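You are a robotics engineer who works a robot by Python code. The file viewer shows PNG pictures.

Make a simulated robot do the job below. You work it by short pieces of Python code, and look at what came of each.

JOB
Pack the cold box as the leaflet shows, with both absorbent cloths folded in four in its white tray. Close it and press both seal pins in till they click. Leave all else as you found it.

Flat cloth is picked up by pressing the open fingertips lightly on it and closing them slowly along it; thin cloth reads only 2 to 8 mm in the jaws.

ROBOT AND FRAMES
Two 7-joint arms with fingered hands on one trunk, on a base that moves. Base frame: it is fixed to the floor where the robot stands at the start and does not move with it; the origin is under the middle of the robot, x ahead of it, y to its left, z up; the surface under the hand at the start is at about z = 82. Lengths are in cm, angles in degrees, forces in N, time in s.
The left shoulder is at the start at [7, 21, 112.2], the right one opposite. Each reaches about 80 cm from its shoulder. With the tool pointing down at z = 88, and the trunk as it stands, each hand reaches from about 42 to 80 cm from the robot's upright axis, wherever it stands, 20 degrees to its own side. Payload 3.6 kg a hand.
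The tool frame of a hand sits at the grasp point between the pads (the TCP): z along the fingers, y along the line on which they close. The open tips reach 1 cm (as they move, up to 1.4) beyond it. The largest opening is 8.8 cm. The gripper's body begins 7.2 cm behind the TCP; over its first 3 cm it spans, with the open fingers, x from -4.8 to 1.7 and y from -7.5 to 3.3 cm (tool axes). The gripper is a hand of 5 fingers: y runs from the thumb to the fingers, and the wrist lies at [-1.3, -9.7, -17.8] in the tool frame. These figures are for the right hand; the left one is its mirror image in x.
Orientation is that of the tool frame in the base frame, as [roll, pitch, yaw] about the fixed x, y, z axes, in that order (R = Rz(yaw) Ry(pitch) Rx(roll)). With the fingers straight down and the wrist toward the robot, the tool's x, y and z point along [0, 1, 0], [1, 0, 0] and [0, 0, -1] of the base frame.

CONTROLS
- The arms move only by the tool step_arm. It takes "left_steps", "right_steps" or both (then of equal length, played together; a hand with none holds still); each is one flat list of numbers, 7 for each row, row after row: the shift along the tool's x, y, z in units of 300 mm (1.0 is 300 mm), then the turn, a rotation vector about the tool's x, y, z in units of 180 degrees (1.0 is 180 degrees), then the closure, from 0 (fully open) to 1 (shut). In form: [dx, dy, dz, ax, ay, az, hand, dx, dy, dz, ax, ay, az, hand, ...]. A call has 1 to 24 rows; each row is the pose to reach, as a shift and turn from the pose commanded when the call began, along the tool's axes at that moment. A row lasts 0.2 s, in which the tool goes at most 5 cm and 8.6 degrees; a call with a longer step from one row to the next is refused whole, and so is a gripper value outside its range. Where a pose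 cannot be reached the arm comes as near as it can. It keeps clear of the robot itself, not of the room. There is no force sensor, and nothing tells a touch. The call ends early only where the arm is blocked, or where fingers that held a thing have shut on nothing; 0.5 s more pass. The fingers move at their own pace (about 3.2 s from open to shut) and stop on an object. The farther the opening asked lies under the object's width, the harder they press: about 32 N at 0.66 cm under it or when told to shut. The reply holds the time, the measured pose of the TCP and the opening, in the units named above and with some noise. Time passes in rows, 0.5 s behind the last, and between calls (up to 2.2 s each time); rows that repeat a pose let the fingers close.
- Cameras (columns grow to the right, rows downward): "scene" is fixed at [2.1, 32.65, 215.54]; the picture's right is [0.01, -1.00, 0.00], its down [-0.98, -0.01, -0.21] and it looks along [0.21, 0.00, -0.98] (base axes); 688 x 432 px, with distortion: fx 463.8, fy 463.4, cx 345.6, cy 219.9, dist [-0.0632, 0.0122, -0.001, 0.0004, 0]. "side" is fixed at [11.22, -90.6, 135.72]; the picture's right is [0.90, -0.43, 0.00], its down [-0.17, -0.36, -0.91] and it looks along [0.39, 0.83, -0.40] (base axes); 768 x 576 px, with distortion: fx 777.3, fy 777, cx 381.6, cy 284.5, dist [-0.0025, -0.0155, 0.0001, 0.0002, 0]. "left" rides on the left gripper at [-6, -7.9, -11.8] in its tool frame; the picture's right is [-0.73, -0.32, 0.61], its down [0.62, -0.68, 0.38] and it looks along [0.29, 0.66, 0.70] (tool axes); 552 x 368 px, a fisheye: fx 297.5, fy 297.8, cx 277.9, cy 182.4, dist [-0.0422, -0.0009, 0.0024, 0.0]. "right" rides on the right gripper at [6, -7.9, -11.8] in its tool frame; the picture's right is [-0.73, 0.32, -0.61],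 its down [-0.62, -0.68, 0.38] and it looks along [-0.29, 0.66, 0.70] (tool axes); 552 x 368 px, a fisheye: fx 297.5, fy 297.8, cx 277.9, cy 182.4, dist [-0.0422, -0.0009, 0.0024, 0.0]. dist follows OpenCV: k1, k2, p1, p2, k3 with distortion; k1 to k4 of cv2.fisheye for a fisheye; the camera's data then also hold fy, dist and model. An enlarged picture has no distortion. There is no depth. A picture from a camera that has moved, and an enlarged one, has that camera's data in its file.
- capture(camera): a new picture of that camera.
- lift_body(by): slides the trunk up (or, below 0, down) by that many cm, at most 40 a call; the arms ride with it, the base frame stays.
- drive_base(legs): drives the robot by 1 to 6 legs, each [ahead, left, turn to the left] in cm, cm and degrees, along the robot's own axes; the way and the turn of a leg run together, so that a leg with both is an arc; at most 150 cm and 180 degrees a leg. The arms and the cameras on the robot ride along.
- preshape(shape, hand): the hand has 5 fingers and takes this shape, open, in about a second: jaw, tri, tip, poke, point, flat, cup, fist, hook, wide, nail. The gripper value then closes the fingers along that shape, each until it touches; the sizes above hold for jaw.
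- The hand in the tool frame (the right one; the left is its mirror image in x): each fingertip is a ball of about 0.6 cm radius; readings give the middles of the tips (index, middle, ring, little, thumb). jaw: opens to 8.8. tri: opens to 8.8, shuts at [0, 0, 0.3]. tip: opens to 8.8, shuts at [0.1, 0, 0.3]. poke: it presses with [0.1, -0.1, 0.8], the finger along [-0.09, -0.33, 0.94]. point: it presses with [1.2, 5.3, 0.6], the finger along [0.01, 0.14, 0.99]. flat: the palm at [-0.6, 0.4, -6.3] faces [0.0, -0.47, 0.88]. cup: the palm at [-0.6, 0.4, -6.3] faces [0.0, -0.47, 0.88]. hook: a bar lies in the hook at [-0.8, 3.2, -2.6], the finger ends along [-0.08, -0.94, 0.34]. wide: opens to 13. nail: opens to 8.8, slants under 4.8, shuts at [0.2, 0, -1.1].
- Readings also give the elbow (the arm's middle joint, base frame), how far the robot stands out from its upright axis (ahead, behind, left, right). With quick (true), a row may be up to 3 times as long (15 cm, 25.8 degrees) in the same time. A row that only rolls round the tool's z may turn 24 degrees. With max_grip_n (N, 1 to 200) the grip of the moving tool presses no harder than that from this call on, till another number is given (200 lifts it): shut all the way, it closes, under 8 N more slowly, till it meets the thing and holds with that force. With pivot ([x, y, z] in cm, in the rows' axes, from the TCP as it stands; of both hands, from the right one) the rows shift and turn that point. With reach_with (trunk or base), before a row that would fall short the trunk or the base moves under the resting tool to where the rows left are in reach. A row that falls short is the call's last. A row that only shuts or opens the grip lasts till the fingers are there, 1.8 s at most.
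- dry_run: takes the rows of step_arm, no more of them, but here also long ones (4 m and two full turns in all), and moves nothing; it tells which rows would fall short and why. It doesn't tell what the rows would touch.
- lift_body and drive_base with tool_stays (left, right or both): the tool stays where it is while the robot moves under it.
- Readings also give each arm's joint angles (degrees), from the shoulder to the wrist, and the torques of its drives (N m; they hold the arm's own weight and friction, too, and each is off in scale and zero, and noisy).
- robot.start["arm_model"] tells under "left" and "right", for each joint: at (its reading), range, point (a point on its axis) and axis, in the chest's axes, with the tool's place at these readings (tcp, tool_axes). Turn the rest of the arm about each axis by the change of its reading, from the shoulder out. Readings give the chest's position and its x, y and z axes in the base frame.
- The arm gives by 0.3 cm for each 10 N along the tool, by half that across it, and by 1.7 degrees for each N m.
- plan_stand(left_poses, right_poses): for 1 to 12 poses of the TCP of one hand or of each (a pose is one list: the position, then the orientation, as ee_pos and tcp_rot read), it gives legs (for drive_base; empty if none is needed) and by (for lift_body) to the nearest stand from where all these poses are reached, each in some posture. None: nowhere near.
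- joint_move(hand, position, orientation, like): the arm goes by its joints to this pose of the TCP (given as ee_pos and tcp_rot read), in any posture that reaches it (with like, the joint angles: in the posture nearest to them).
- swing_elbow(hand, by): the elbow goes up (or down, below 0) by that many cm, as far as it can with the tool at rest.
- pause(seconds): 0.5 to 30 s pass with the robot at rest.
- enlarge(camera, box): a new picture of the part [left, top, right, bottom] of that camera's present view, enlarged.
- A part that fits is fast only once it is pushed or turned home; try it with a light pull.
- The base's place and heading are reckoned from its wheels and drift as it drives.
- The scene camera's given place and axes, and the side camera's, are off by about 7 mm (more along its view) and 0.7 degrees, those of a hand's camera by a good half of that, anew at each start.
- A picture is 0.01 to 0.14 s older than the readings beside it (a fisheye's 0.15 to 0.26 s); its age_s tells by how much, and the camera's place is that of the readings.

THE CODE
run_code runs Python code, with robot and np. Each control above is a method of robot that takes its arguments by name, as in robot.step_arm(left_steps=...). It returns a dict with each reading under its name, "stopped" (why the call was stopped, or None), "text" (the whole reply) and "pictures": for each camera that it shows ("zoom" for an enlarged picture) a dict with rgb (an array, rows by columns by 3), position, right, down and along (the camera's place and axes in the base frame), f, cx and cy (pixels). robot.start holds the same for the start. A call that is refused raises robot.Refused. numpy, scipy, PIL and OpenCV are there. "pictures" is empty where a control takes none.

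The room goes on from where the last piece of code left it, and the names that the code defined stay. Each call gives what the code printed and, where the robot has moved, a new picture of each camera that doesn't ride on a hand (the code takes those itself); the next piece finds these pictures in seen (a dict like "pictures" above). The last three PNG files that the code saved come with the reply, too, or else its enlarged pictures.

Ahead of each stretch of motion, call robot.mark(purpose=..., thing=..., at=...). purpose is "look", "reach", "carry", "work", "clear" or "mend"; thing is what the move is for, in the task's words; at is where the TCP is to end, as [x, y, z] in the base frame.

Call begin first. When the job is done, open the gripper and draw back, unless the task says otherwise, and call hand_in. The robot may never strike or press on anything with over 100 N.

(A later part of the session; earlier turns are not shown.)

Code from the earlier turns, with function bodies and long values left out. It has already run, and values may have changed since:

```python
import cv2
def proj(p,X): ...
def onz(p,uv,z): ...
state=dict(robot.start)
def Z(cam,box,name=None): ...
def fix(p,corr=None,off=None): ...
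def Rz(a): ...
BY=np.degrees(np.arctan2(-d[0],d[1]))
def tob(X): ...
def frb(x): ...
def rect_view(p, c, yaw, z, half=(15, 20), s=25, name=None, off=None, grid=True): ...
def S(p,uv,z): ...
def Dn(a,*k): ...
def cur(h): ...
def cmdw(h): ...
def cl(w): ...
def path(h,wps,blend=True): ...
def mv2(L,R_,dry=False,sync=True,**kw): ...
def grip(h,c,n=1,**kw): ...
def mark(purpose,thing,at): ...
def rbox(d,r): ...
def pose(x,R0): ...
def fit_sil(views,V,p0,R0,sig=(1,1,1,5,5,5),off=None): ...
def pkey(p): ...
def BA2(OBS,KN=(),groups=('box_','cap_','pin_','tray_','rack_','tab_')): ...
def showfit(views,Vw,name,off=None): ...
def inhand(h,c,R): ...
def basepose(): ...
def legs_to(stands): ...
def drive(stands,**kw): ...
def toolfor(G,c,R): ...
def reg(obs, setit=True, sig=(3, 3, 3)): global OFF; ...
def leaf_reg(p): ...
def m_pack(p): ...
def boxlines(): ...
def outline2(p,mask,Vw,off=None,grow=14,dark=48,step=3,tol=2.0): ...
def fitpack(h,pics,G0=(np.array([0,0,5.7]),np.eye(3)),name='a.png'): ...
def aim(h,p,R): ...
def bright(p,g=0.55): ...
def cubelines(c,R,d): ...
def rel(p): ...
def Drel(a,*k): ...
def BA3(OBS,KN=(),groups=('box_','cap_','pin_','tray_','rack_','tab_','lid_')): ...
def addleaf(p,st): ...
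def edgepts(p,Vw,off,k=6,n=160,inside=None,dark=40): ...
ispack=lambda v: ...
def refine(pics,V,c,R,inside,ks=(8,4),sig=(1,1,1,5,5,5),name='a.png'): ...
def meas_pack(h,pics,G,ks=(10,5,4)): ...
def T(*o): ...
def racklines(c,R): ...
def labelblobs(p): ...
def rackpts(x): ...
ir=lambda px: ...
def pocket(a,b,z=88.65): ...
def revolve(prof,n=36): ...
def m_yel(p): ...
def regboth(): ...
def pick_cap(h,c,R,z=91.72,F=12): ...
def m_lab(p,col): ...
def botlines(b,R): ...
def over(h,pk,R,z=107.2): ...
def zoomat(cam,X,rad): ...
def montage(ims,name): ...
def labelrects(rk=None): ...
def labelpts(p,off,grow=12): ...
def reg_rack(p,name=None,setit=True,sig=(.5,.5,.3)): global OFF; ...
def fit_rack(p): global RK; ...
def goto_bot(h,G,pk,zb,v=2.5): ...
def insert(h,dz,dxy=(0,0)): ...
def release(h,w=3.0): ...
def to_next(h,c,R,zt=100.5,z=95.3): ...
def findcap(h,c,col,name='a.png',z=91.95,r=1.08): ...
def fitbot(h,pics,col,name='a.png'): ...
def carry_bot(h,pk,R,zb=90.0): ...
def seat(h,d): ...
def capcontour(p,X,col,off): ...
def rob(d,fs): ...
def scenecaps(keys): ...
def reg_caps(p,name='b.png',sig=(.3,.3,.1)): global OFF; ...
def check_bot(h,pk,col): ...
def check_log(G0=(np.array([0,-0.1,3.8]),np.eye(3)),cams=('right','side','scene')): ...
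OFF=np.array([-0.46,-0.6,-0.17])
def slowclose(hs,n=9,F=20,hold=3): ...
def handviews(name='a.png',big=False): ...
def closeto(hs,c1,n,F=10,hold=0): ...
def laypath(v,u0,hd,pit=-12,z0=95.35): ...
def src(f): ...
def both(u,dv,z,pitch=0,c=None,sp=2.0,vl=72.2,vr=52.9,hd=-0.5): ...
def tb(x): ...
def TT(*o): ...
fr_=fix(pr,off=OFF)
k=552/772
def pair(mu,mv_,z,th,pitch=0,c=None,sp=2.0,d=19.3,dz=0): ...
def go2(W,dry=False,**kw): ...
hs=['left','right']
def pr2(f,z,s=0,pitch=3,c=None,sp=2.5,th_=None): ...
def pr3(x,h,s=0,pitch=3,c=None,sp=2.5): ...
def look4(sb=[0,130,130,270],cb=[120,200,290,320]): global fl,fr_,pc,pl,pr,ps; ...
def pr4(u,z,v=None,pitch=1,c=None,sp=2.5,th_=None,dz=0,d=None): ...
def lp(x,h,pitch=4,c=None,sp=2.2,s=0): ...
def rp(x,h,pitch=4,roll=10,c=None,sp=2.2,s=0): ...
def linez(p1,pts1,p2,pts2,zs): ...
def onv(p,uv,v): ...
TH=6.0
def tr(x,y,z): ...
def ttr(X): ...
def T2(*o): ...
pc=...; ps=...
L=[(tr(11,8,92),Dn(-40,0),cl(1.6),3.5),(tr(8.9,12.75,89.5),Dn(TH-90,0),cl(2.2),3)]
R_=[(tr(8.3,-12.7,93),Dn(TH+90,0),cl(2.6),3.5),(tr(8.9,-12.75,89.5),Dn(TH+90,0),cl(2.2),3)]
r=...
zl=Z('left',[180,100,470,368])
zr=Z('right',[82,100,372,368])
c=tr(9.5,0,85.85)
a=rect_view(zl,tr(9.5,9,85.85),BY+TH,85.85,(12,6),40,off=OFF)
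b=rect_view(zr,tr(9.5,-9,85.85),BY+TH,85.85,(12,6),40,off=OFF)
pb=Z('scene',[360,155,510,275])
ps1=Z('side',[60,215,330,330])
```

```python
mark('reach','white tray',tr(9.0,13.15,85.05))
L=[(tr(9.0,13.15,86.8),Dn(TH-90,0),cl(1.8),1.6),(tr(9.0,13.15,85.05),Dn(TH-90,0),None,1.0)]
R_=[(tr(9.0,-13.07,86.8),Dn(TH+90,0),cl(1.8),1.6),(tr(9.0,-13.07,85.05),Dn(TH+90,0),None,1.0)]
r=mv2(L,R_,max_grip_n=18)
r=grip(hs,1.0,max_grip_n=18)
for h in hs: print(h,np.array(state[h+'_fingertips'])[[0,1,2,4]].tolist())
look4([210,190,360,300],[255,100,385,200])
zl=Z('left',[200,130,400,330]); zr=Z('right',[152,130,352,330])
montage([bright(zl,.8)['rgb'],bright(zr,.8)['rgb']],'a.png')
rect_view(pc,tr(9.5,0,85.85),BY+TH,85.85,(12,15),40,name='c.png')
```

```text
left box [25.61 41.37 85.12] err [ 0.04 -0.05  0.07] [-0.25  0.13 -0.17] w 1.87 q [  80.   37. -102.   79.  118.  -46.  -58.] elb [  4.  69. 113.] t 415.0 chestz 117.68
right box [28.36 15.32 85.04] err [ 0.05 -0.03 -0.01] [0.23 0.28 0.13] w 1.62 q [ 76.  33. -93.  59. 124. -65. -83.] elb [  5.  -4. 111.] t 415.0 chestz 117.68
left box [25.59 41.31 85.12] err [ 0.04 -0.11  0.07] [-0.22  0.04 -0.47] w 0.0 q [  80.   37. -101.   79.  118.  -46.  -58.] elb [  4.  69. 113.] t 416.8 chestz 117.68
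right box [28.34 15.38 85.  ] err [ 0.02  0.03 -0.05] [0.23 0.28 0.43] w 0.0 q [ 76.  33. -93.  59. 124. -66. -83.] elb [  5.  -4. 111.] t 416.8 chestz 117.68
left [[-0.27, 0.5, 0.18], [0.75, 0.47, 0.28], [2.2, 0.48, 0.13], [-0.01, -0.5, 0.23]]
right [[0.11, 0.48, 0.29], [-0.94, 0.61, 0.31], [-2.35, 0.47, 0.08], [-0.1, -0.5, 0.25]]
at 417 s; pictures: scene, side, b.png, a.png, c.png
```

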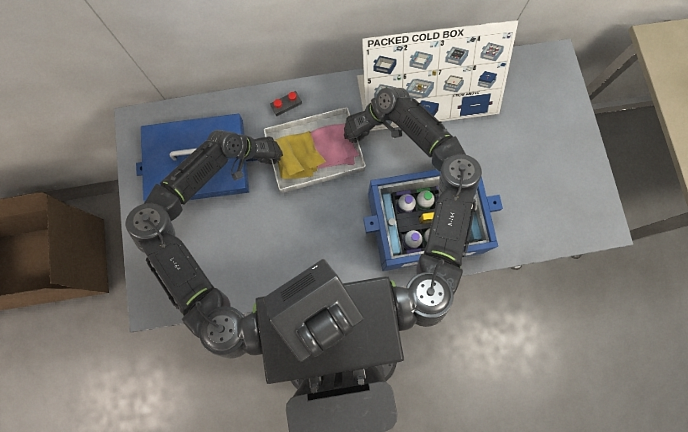

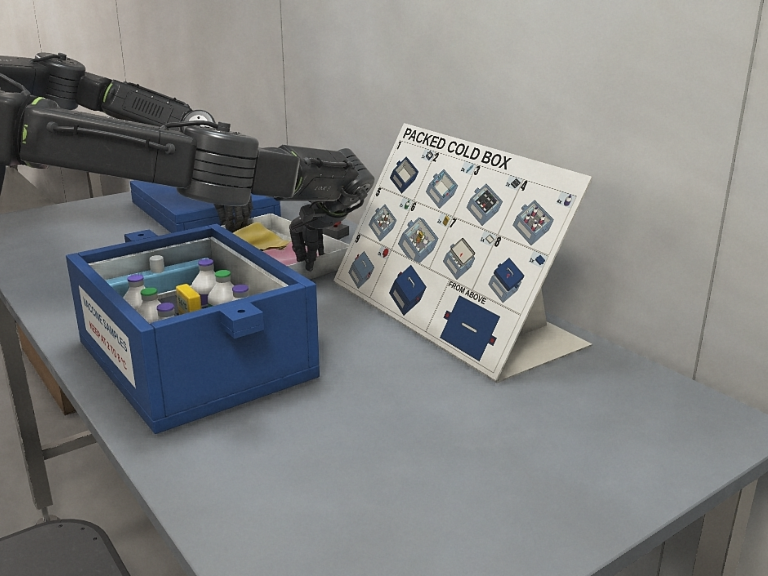

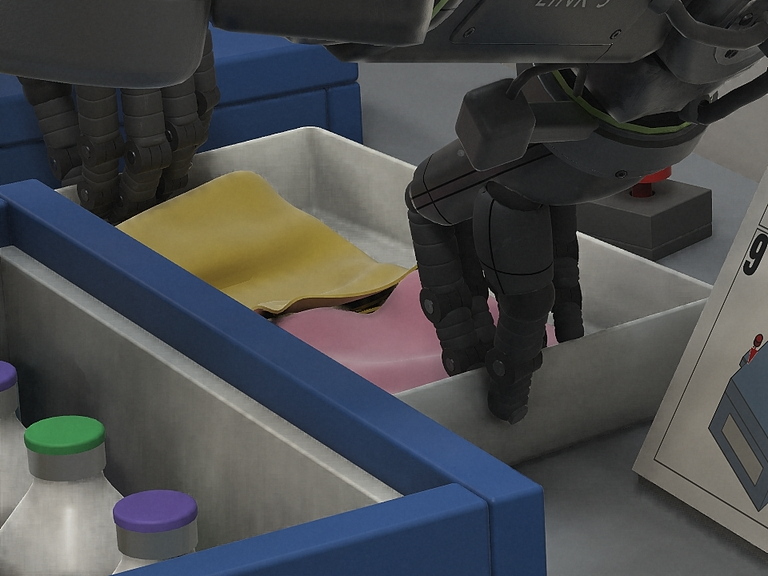

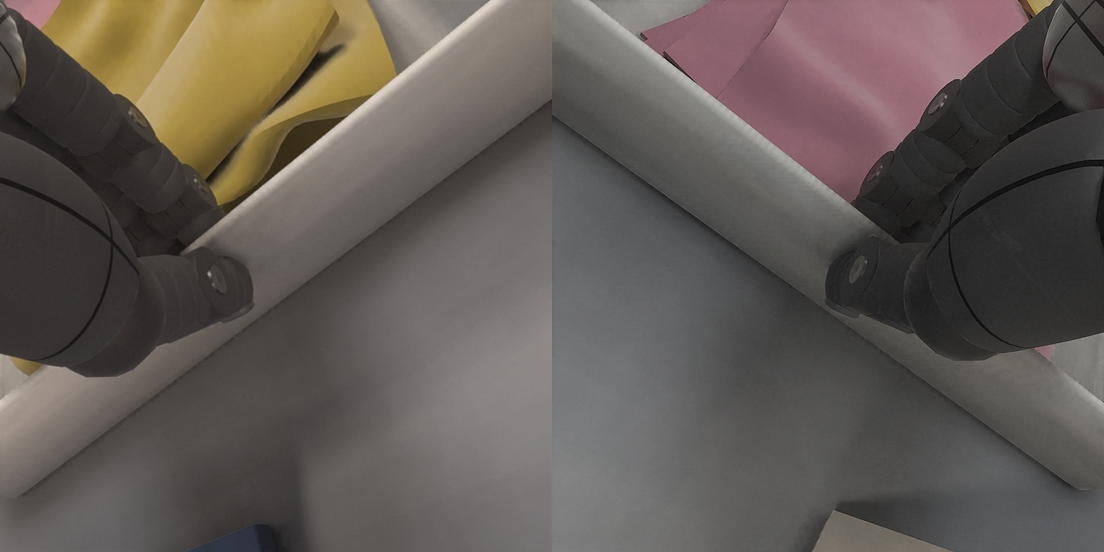

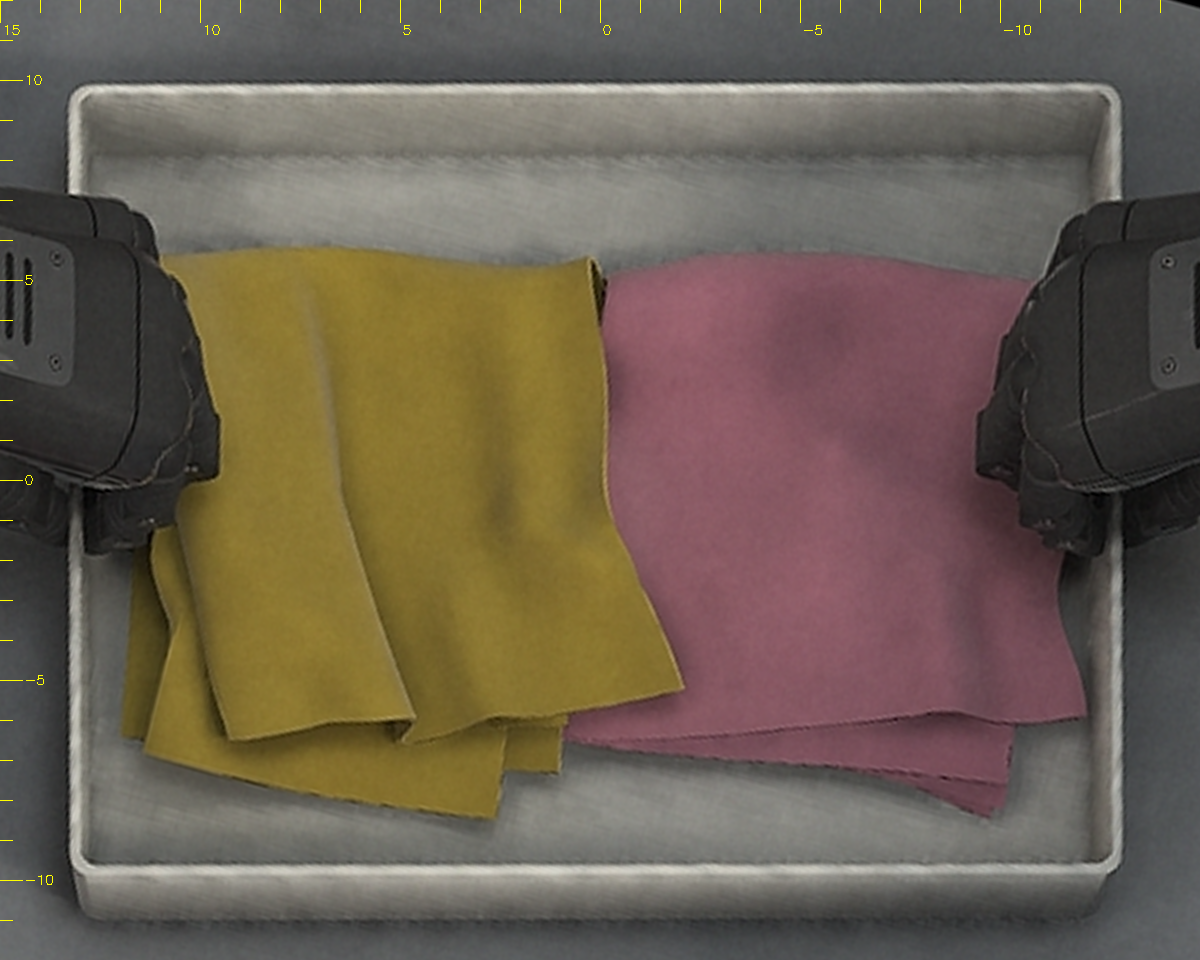

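```python
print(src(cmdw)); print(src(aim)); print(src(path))
def grab_frame(c,yaw):
    global GF
    GF={}
    for h in hs:
        p,R=cmdw(h)[:2]; Rt=Rz(yaw); GF[h]=(Rt.T@(p-c),Rt.T@R)
def hands_for(c,yaw,sp=2.5,cl_=None,Rt=None):
    Rt=Rz(yaw) if Rt is None else Rt
    return tuple((c+Rt@GF[h][0],Rt@GF[h][1],cl_,sp) for h in hs)
grab_frame(tr(9.5,0.1,82),BY+TH)
W=[hands_for(tr(9.5,0.1,83),BY+TH,0.7),hands_for(tr(9.3,0.1,88),BY+TH,1.8),hands_for(frb([21,28.5,96]),BY+3,2.4),hands_for(frb([13,28.5,98.8]),BY,2.2)]
mark('carry','white tray',frb([0,-13.1,97.7]))
r=go2(W,dry=True)
if 'every row' in r['text']:
    r=go2(W)
    look4([100,110,340,290],[255,120,385,240])
```

```text
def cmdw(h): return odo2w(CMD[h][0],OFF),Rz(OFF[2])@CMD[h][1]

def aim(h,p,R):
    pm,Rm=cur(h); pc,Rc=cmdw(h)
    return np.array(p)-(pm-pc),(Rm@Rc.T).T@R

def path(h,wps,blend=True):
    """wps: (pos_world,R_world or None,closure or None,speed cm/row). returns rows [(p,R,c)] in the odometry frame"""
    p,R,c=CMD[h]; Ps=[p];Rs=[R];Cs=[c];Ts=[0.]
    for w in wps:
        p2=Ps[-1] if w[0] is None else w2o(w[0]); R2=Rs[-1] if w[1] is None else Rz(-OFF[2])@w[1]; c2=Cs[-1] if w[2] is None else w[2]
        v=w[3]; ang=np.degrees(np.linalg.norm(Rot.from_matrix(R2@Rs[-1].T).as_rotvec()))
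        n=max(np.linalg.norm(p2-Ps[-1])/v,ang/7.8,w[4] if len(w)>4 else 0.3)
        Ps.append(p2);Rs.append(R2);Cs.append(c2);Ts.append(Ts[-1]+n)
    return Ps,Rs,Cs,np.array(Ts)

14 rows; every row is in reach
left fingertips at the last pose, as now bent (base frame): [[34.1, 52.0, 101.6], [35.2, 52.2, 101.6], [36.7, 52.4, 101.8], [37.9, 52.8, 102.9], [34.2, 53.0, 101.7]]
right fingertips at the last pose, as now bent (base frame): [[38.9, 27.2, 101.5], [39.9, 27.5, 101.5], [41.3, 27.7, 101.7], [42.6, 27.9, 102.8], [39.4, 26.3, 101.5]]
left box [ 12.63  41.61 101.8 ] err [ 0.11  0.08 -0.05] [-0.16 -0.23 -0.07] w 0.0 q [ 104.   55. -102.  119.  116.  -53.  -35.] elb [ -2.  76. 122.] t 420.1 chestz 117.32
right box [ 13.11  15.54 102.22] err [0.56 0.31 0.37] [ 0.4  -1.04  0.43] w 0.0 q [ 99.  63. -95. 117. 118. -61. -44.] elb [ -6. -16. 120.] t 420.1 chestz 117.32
at 420 s; pictures: scene, side, a.png, b.png, c.png
```

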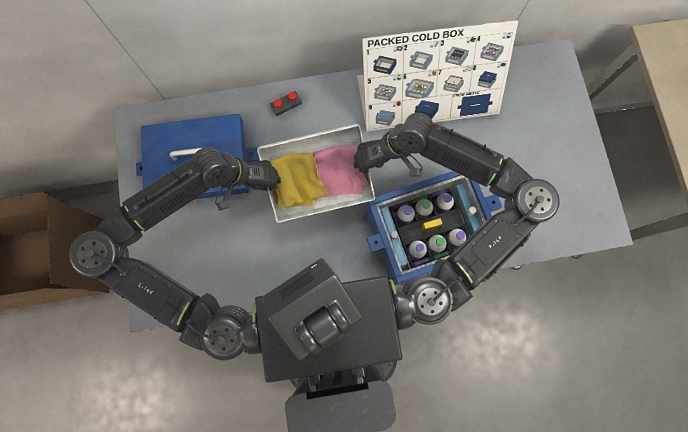

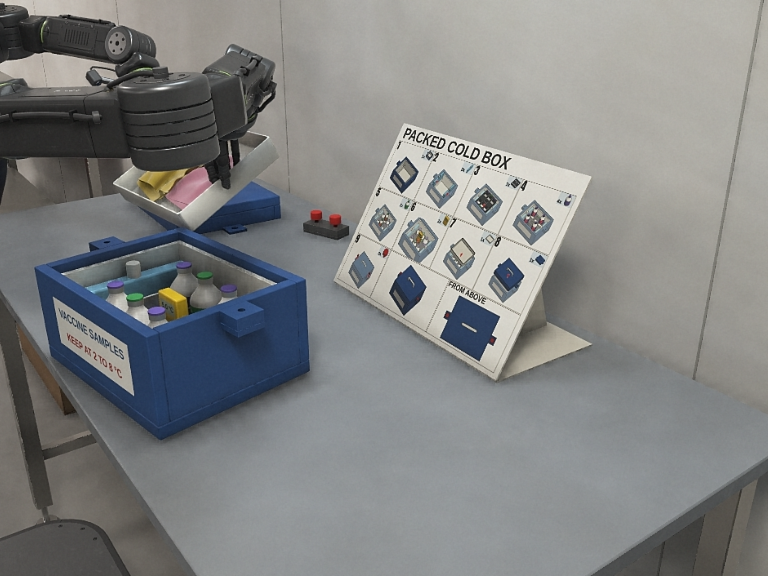

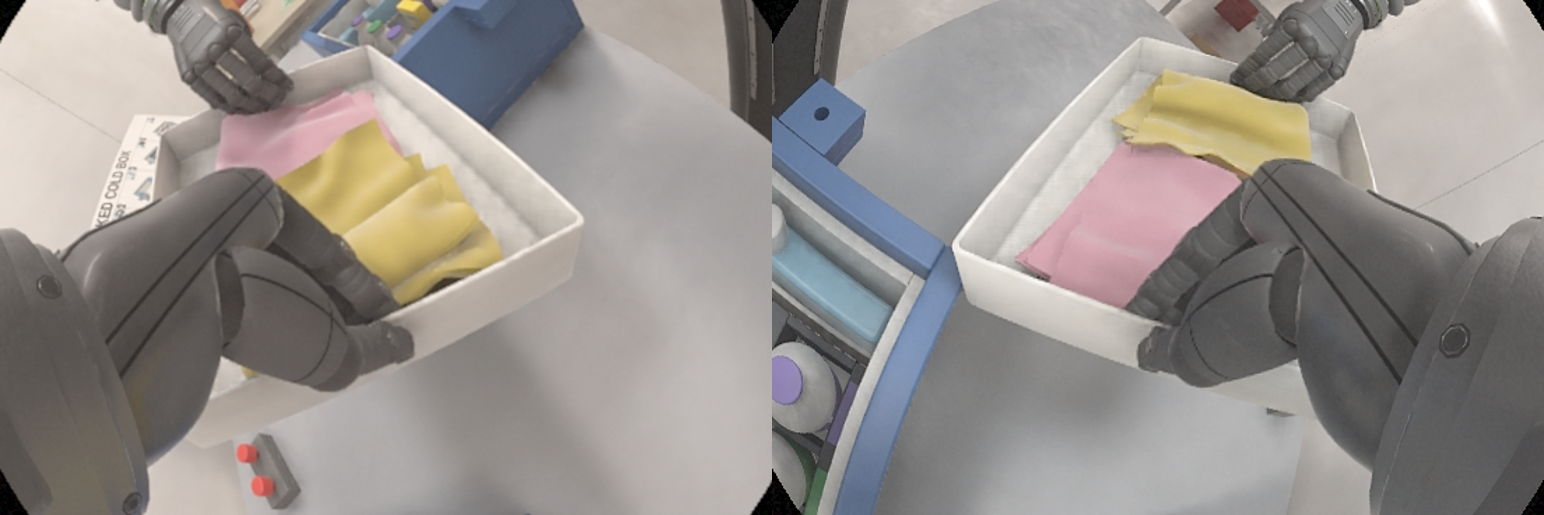

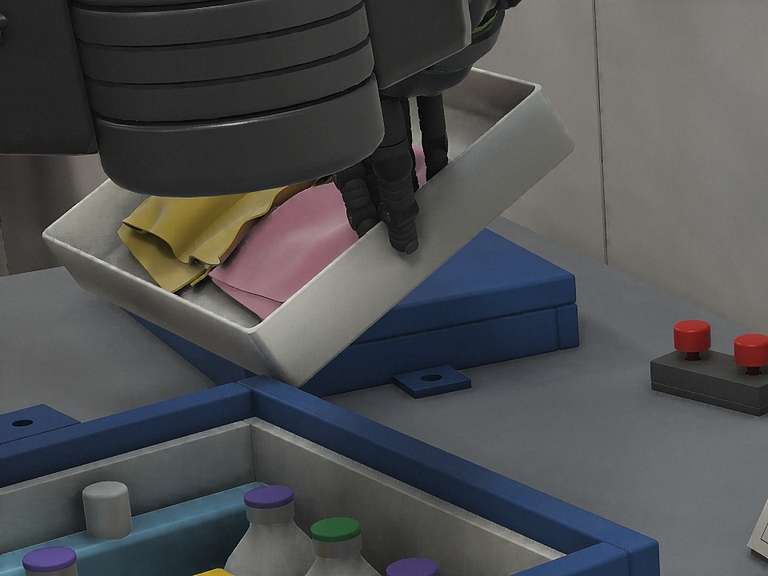

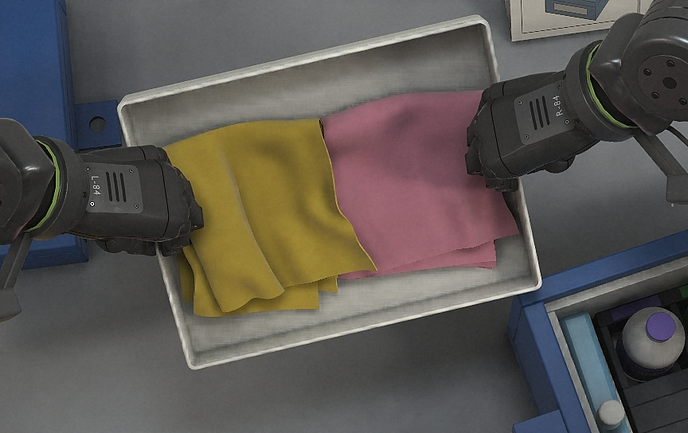

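```python
mark('mend','white tray',frb([17,17,106]))
W=[hands_for(frb([15.5,29.3,99.6]),BY,1.2),hands_for(frb([16.5,30,103.5]),BY,1.8)]
r=go2(W,dry=True)
if 'every row' in r['text']:
    r=go2(W)
    for h in hs: print(h,np.array(state[h+'_fingertips'])[[0,1,2,4]].tolist())
    look4([90,80,340,270],[245,100,395,220])
    pb=Z('scene',[355,160,515,290],'a.png')
```

```text
6 rows; every row is in reach
left fingertips at the last pose, as now bent (base frame): [[37.3, 54.1, 106.3], [38.4, 54.4, 106.3], [39.8, 54.7, 106.6], [41.0, 55.0, 107.7], [37.4, 55.2, 106.4]]
right fingertips at the last pose, as now bent (base frame): [[42.0, 29.3, 106.2], [43.1, 29.6, 106.2], [44.6, 30.0, 106.4], [45.8, 30.3, 107.4], [43.4, 28.7, 106.4]]
left box [ 15.98  42.91 106.52] err [ 0.01 -0.14 -0.03] [-0.12  0.08 -0.17] w 0.0 q [106.  53. -98. 109. 124. -62. -40.] elb [ -2.  75. 123.] t 422.0 chestz 117.64
right box [ 16.    16.81 106.46] err [ 0.01 -0.02 -0.09] [0.08 0.12 0.23] w 0.0 q [101.  56. -92. 108. 122. -67. -43.] elb [ -3. -13. 121.] t 422.0 chestz 117.64
left [[-0.27, 0.5, 0.18], [0.74, 0.47, 0.28], [2.3, 0.45, -0.05], [-0.01, -0.51, 0.15]]
right [[0.11, 0.48, 0.29], [-0.94, 0.61, 0.31], [-2.35, 0.68, 0.11], [-0.72, -0.35, 0.19]]
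at 422 s; pictures: scene, side, b.png, c.png, a.png
```

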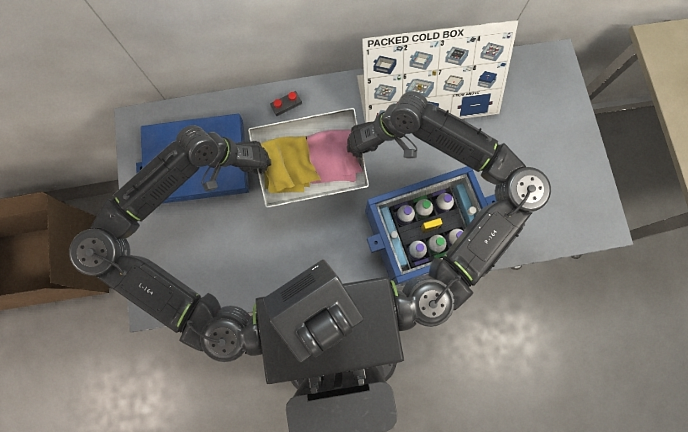

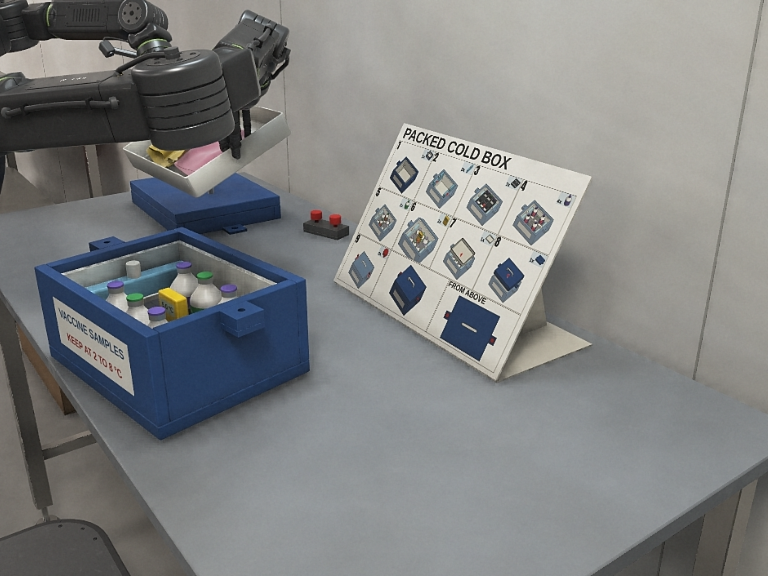

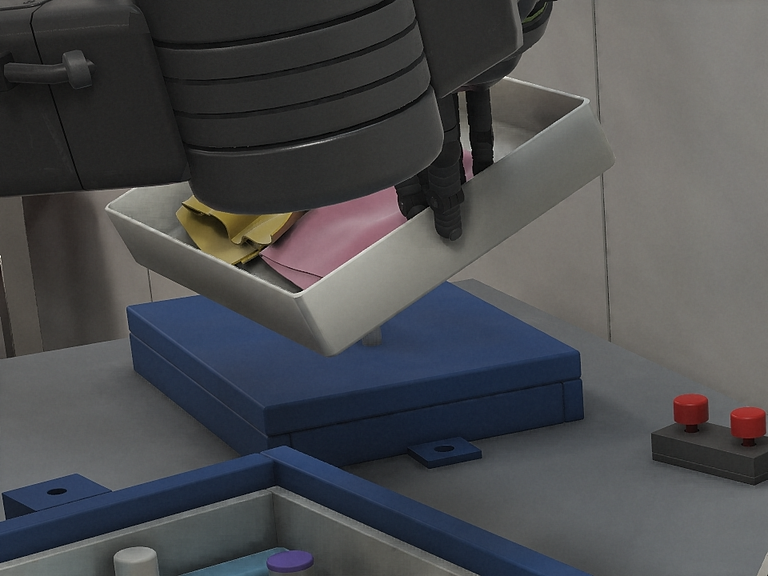

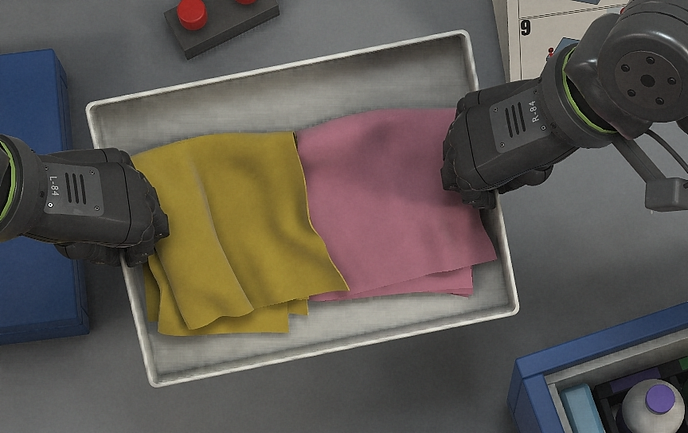

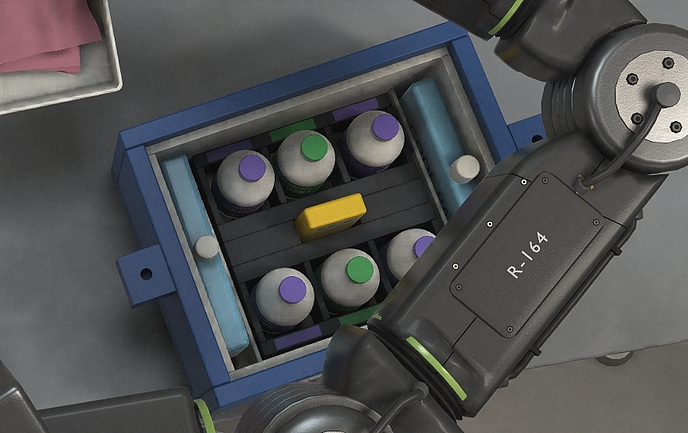

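```python
ps1=Z('side',[25,215,320,345])
hl=S(pb,(146,274),96.13); 
print('holeL',tb(hl),tb(S(ps,(57,492),96.13)))
for nm,q in (('FL',(119,133)),('FR',(457,21))): print(nm,tb(S(pb,q,96.1)))
for nm,a,b in (('NR',(302,296),(519,313)),('FR',(588,100),(467,30)),('NL',(106,207),(153,387))):
    print(nm,TT((ps,a),(pc,b)))
c1=frb([-3.2,-0.8,96.1])
a=rect_view(pb,c1,BY+11,96.1,(14,20),19); b=rect_view(ps1,c1,BY+11,96.1,(14,20),19)
montage([a,b],'a.png')
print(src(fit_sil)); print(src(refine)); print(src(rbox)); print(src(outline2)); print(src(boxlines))
```

```text
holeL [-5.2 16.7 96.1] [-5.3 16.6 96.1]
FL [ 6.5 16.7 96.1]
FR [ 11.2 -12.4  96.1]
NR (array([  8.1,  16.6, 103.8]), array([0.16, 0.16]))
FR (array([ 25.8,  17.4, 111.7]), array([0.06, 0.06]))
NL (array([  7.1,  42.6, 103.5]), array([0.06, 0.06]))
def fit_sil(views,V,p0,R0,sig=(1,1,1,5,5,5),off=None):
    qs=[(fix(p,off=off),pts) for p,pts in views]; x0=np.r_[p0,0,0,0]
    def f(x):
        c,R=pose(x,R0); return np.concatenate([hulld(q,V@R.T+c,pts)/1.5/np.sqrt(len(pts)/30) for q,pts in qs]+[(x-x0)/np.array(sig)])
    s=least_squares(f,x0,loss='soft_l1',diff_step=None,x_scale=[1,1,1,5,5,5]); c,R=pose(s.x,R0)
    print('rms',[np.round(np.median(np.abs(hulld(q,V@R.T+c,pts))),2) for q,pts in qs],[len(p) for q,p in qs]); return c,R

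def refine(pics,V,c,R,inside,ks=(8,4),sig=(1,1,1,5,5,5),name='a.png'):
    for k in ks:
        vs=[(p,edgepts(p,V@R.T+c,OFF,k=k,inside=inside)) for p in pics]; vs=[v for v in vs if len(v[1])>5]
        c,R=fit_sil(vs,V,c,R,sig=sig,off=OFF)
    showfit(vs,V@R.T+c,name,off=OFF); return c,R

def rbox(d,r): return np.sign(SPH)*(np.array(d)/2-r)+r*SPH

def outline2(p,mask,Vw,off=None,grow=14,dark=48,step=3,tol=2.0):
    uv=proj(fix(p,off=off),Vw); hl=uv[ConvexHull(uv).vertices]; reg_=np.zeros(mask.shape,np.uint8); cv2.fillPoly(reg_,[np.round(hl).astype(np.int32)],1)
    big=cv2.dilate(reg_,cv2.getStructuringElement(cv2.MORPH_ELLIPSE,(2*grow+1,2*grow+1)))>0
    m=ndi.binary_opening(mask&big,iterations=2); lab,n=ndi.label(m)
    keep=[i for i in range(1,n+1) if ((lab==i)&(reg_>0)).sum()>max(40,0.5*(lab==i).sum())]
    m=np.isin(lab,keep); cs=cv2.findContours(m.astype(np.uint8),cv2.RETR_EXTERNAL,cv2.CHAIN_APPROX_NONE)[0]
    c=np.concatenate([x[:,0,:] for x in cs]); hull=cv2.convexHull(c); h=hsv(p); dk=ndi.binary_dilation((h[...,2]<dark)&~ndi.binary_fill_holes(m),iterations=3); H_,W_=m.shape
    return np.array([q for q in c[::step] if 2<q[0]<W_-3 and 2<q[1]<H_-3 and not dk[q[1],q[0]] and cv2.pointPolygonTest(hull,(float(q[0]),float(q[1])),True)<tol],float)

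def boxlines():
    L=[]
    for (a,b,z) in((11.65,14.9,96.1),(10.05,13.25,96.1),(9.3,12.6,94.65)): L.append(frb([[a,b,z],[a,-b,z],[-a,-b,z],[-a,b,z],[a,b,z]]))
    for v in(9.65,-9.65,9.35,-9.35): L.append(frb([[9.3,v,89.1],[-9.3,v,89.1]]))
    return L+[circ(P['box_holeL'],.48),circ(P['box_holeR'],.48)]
at 422 s; pictures: a.png
```

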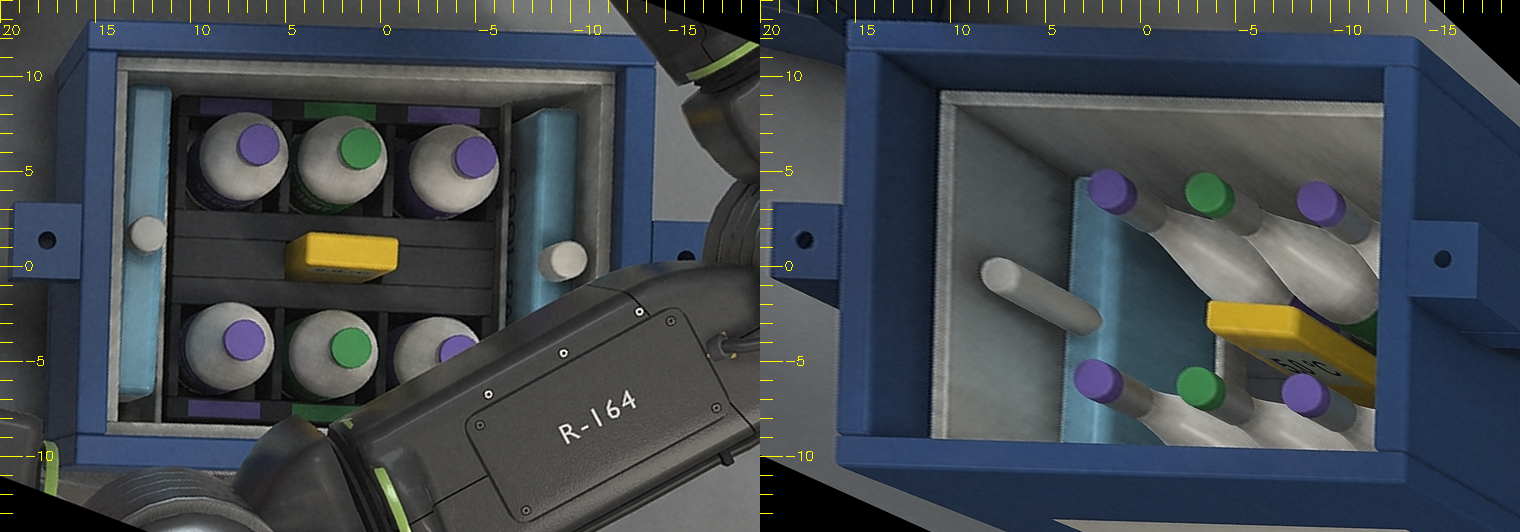

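```python
from scipy.optimize import least_squares
from scipy.spatial.transform import Rotation as Rot
import scipy.ndimage as ndi
def efit(views,c,R,ks=(6,3),free=(1,1,1,1,1,1),name='a.png',thr=3.0,n=24,show=True):
    """views: (pic, [(A,B,pol)]) model-frame segments; pol: +1 brighter toward model point pol[1], 0 any"""
    c=np.array(c,float)
    for kk in ks:
        obs=[]
        for p,segs in views:
            q=fix(p,off=OFF); g=ndi.gaussian_filter(p['rgb'].astype(float),(0.9,0.9,0)); H_,W_=g.shape[:2]
            for A,B in segs:
                A=np.array(A,float);B=np.array(B,float)
                for t in np.linspace(0.04,0.96,n):
                    X=A+t*(B-A); u0=proj(q,R@X+c); u1=proj(q,R@(X+0.01*(B-A))+c); d=u1-u0; d/=np.linalg.norm(d); nn=np.array([-d[1],d[0]])
                    s=np.arange(-kk-1,kk+1.01,0.25)
                    pts=u0[None,None]+s[:,None,None]*nn+np.array([-2,0,2])[None,:,None]*d
                    if pts.min()<1 or pts[...,0].max()>W_-2 or pts[...,1].max()>H_-2: continue
                    v=np.stack([ndi.map_coordinates(g[...,ch],[pts[...,1],pts[...,0]],order=1).mean(1) for ch in range(3)],1)
                    gr=np.linalg.norm(v[8:]-v[:-8],axis=1)/2; ss=s[4:-4]; i=int(np.argmax(gr*(1-0.3*(ss/kk)**2)))
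                    if gr[i]<thr or i in(0,len(gr)-1) or v.max(1).min()<38: continue
                    obs.append((q,X,u0+ss[i]*nn,nn,id(p)))
        fr=np.array(free,bool)
        def pose_(x):
            y=np.zeros(6); y[fr]=x; return c+y[:3],Rot.from_rotvec(np.radians(y[3:])).as_matrix()@R
        def f(x):
            c2,R2=pose_(x); return np.array([(proj(q,R2@X+c2)-u)@nn for q,X,u,nn,_ in obs])
        s=least_squares(f,np.zeros(fr.sum()),loss='cauchy',f_scale=0.8); e=f(s.x); c,R=pose_(s.x)
    print('n',len(obs),'med',np.round(np.median(np.abs(e)),2),'inl',int((np.abs(e)<1.5).sum()))
    if show:
        ims=[]
        for p,segs in views:
            im=np.ascontiguousarray(p['rgb']).copy(); q=fix(p,off=OFF)
            for (qq,X,u,nn,i),ee in zip(obs,e):
                if i==id(p): cv2.circle(im,(int(round(u[0]*16)),int(round(u[1]*16))),24,(0,255,0) if abs(ee)<1.5 else (255,0,0),-1,cv2.LINE_AA,4)
            for A,B in segs:
                for X in (A,B):
                    u=proj(q,R@np.array(X,float)+c); cv2.drawMarker(im,(int(round(u[0])),int(round(u[1]))),(255,255,0),cv2.MARKER_CROSS,8,1)
            ims.append(im)
        montage(ims,name)
    return c,R
def ang(R): return np.round(Rot.from_matrix(Rz(-BY)@R).as_euler('xyz',degrees=True),2)
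# box, origin at the rim's centre
bo,bi=(11.68,14.95),(10.12,13.36)
def ring(a,b,z,which='FLNR',cut=0):
    E={'F':([a,-b+cut,z],[a,b-cut,z]),'N':([-a,-b+cut,z],[-a,b-cut,z]),'L':([-a+cut,b,z],[a-cut,b,z]),'R':([-a+cut,-b,z],[a-cut,-b,z])}
    return [E[w] for w in which]
BX,BR=efit([(pb,ring(*bo,0,'F')+ring(*bi,0,'L')+ring(*bi,0,'N')),(ps1,ring(*bo,0,'F')+ring(*bo,0,'L')+ring(*bi,0,'NR'))],frb([-2.5,0.13,96.1]),Rz(BY+9.4),free=(1,1,0,0,0,1),name='a.png')
print('box',np.round(tob(BX),2),ang(BR))
# tray, origin at the centre of its top
ex=np.array([17.7,0.8,7.9]); ey=np.array([-1,26,-0.3]); ex/=np.linalg.norm(ex); ey-=ex*(ex@ey); ey/=np.linalg.norm(ey)
R0=Rz(BY)@np.c_[ex,ey,np.cross(ex,ey)]
ta=(9.85,13.12); TZ=3.9
TCn,TRn=efit([(pc,ring(*ta,0,'FLR',0.8)+ring(*ta,0,'N',0.8)),(ps,ring(*ta,-TZ+0.05,'NR',0.8)+ring(9.6,12.85,0,'NR',0.8))],frb([16.45,30,107.6]),R0,name='b.png')
print('tray',np.round(tob(TCn),2),ang(TRn))
```

```text
n 152 med 0.27 inl 141
box [-2.5   0.11 96.1 ] [0.   0.   9.38]
n 168 med 0.38 inl 152
tray [ 16.5   30.06 107.56] [ -0.79 -23.73   2.19]
at 422 s; pictures: a.png, b.png
```

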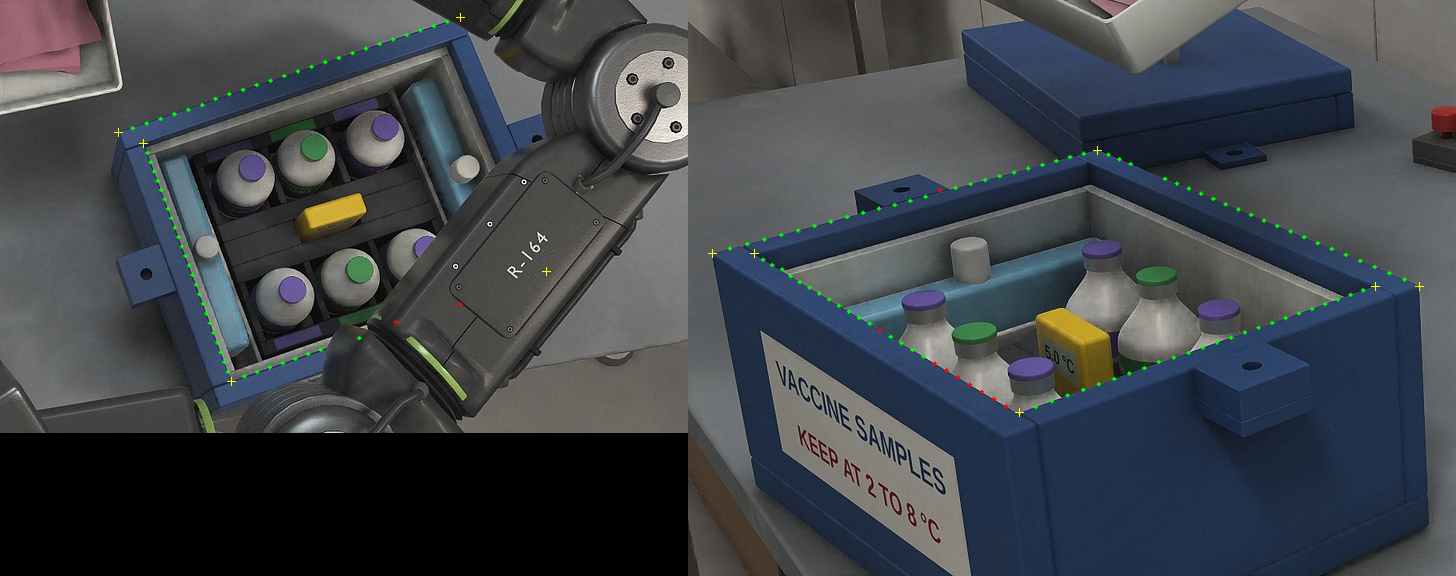

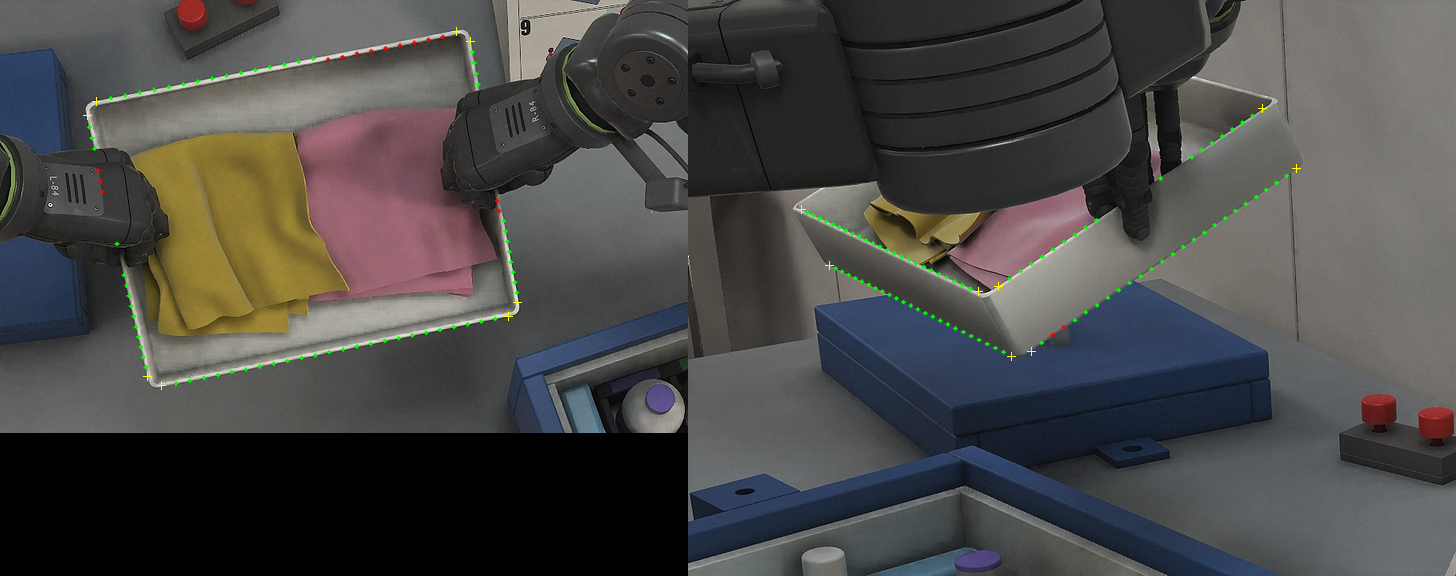

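```python
def grab_pose(c,Rt):
    global GF
    GF={}
    for h in hs:
        p,R=cmdw(h)[:2]; GF[h]=(Rt.T@(p-c),Rt.T@R)
grab_pose(TCn,TRn)
W=[hands_for(frb([15,30.6,106.3]),BY,1.5)]
mark('mend','white tray',W[0][1][0])
r=go2(W,dry=True)
r2=go2([hands_for(frb([15,30.6,106.3]),BY,3),hands_for(frb([15,30.6,98.3]),BY,3)],dry=True)
if 'every row' in r['text'] and 'every row' in r2['text']:
    r=go2(W)
    for h in hs: print(h,np.array(state[h+'_fingertips'])[[0,1,2,4]].tolist())
    look4([90,80,340,270],[245,100,395,220])
```

```text
5 rows; every row is in reach
left fingertips at the last pose, as now bent (base frame): [[35.7, 54.4, 105.4], [36.7, 54.5, 105.0], [38.2, 54.8, 104.7], [39.7, 55.1, 105.1], [35.9, 55.4, 105.4]]
right fingertips at the last pose, as now bent (base frame): [[39.6, 29.5, 105.4], [40.5, 29.7, 104.9], [42.0, 30.0, 104.5], [43.5, 30.3, 105.0], [40.6, 28.7, 105.1]]
7 rows; every row is in reach
left fingertips at the last pose, as now bent (base frame): [[35.7, 54.4, 97.4], [36.7, 54.5, 97.0], [38.2, 54.9, 96.7], [39.7, 55.1, 97.1], [35.9, 55.4, 97.4]]
right fingertips at the last pose, as now bent (base frame): [[39.6, 29.5, 97.4], [40.5, 29.7, 96.9], [42.0, 30.1, 96.5], [43.5, 30.3, 97.0], [40.6, 28.7, 97.1]]
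left box [ 14.58  43.48 105.6 ] err [ 0.01 -0.14  0.04] [ 0.09 -0.03 -0.27] w 0.0 q [100.  46. -97.  94. 138. -78. -42.] elb [  1.  73. 121.] t 423.6 chestz 117.64
right box [ 13.67  17.4  105.62] err [ 0.   -0.01  0.02] [0.24 0.2  0.15] w 0.0 q [ 98.  51. -94.  97. 136. -77. -38.] elb [ -0. -11. 120.] t 423.6 chestz 117.64
left [[-0.27, 0.5, 0.18], [0.74, 0.47, 0.28], [2.3, 0.45, -0.05], [-0.01, -0.51, 0.15]]
right [[0.11, 0.48, 0.29], [-0.94, 0.61, 0.31], [-2.35, 0.68, 0.11], [-0.72, -0.35, 0.19]]
at 424 s; pictures: scene, side, a.png, b.png, c.png
```

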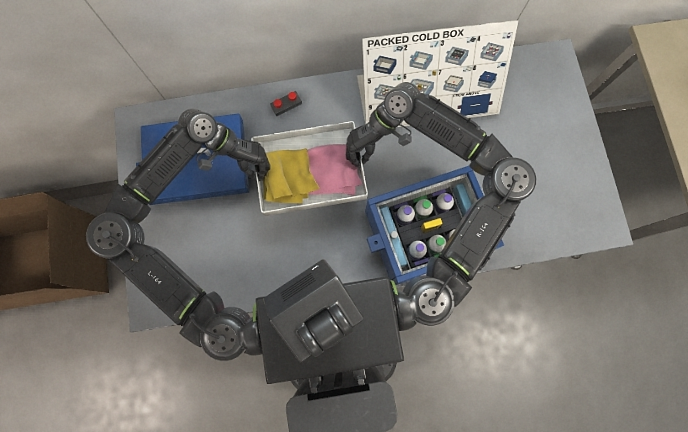

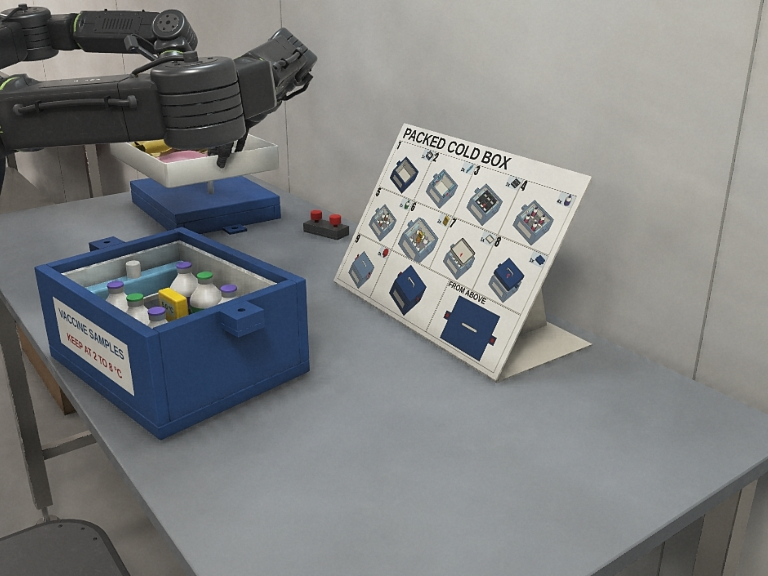

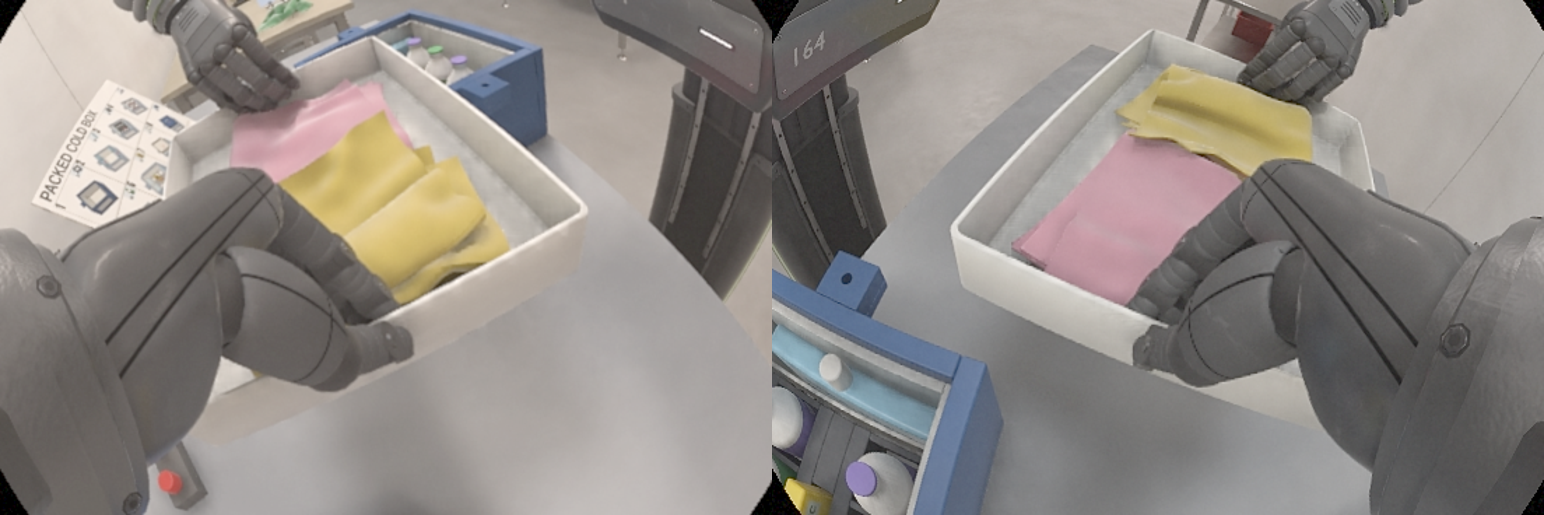

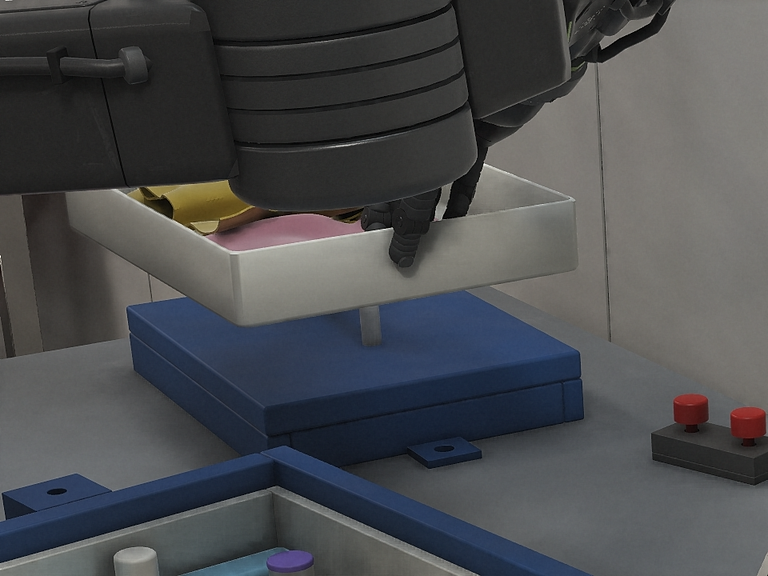

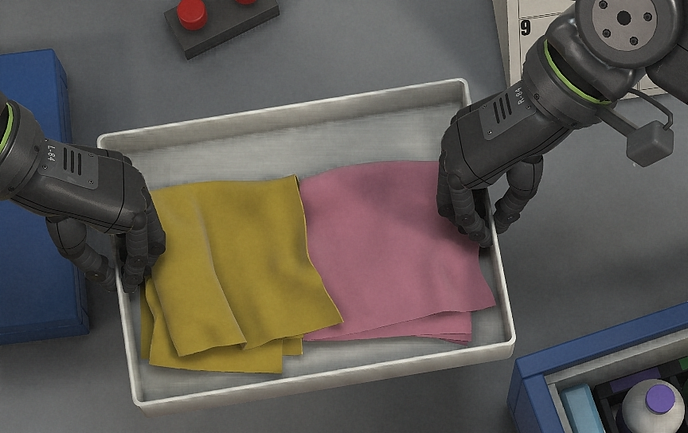

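```python
mark('carry','white tray',BX+Rz(BY+9.4)@[-1,-13.2,1.7])
r=drive([(-46.25,-6.46,9.2)])
ps=Z('side',[20,130,330,360]); pc=Z('scene',[340,145,530,290])
def tray_views(): return [(pc,ring(*ta,0,'FLRN',0.8)),(ps,ring(*ta,-TZ+0.05,'NR',0.8)+ring(9.6,12.85,0,'NR',0.8))]
def tray_pred():
    Rs=[];cs=[]
    for h in hs:
        p,R=cur(h)[:2]; Rt=R@GF[h][1].T; Rs.append(Rt); cs.append(p-Rt@GF[h][0])
    return np.mean(cs,0),Rot.from_matrix(Rs).mean().as_matrix()
c_,R_0=tray_pred(); print('pred',tb(c_),ang(R_0))
TCn,TRn=efit(tray_views(),c_,R_0,ks=(14,8,3),name='a.png')
print('tray',np.round(tob(TCn),2),ang(TRn))
```

```text
legs [[-19.94 -36.29   9.37]]
base [-46.34  -5.61] 8.826741558342128 [58.0, 27.0, 48.0, 50.0]
left box [ -5.01  13.07 105.65] err [0. 0. 0.] [0. 0. 0.] w 0.0 q [101.  46. -99.  94. 140. -78. -42.] elb [-22.  40. 122.] t 426.6 chestz 117.54
right box [ -1.89 -12.85 105.59] err [0. 0. 0.] [0. 0. 0.] w 0.0 q [ 98.  50. -94.  97. 136. -78. -38.] elb [-11. -43. 120.] t 426.6 chestz 117.54
pred [ -2.7   0.3 106.4] [0.23 0.05 8.72]
n 98 med 0.27 inl 84
tray [ -2.31  -0.06 105.99] [-0.82  1.51  8.77]
at 427 s; pictures: scene, side, a.png
```

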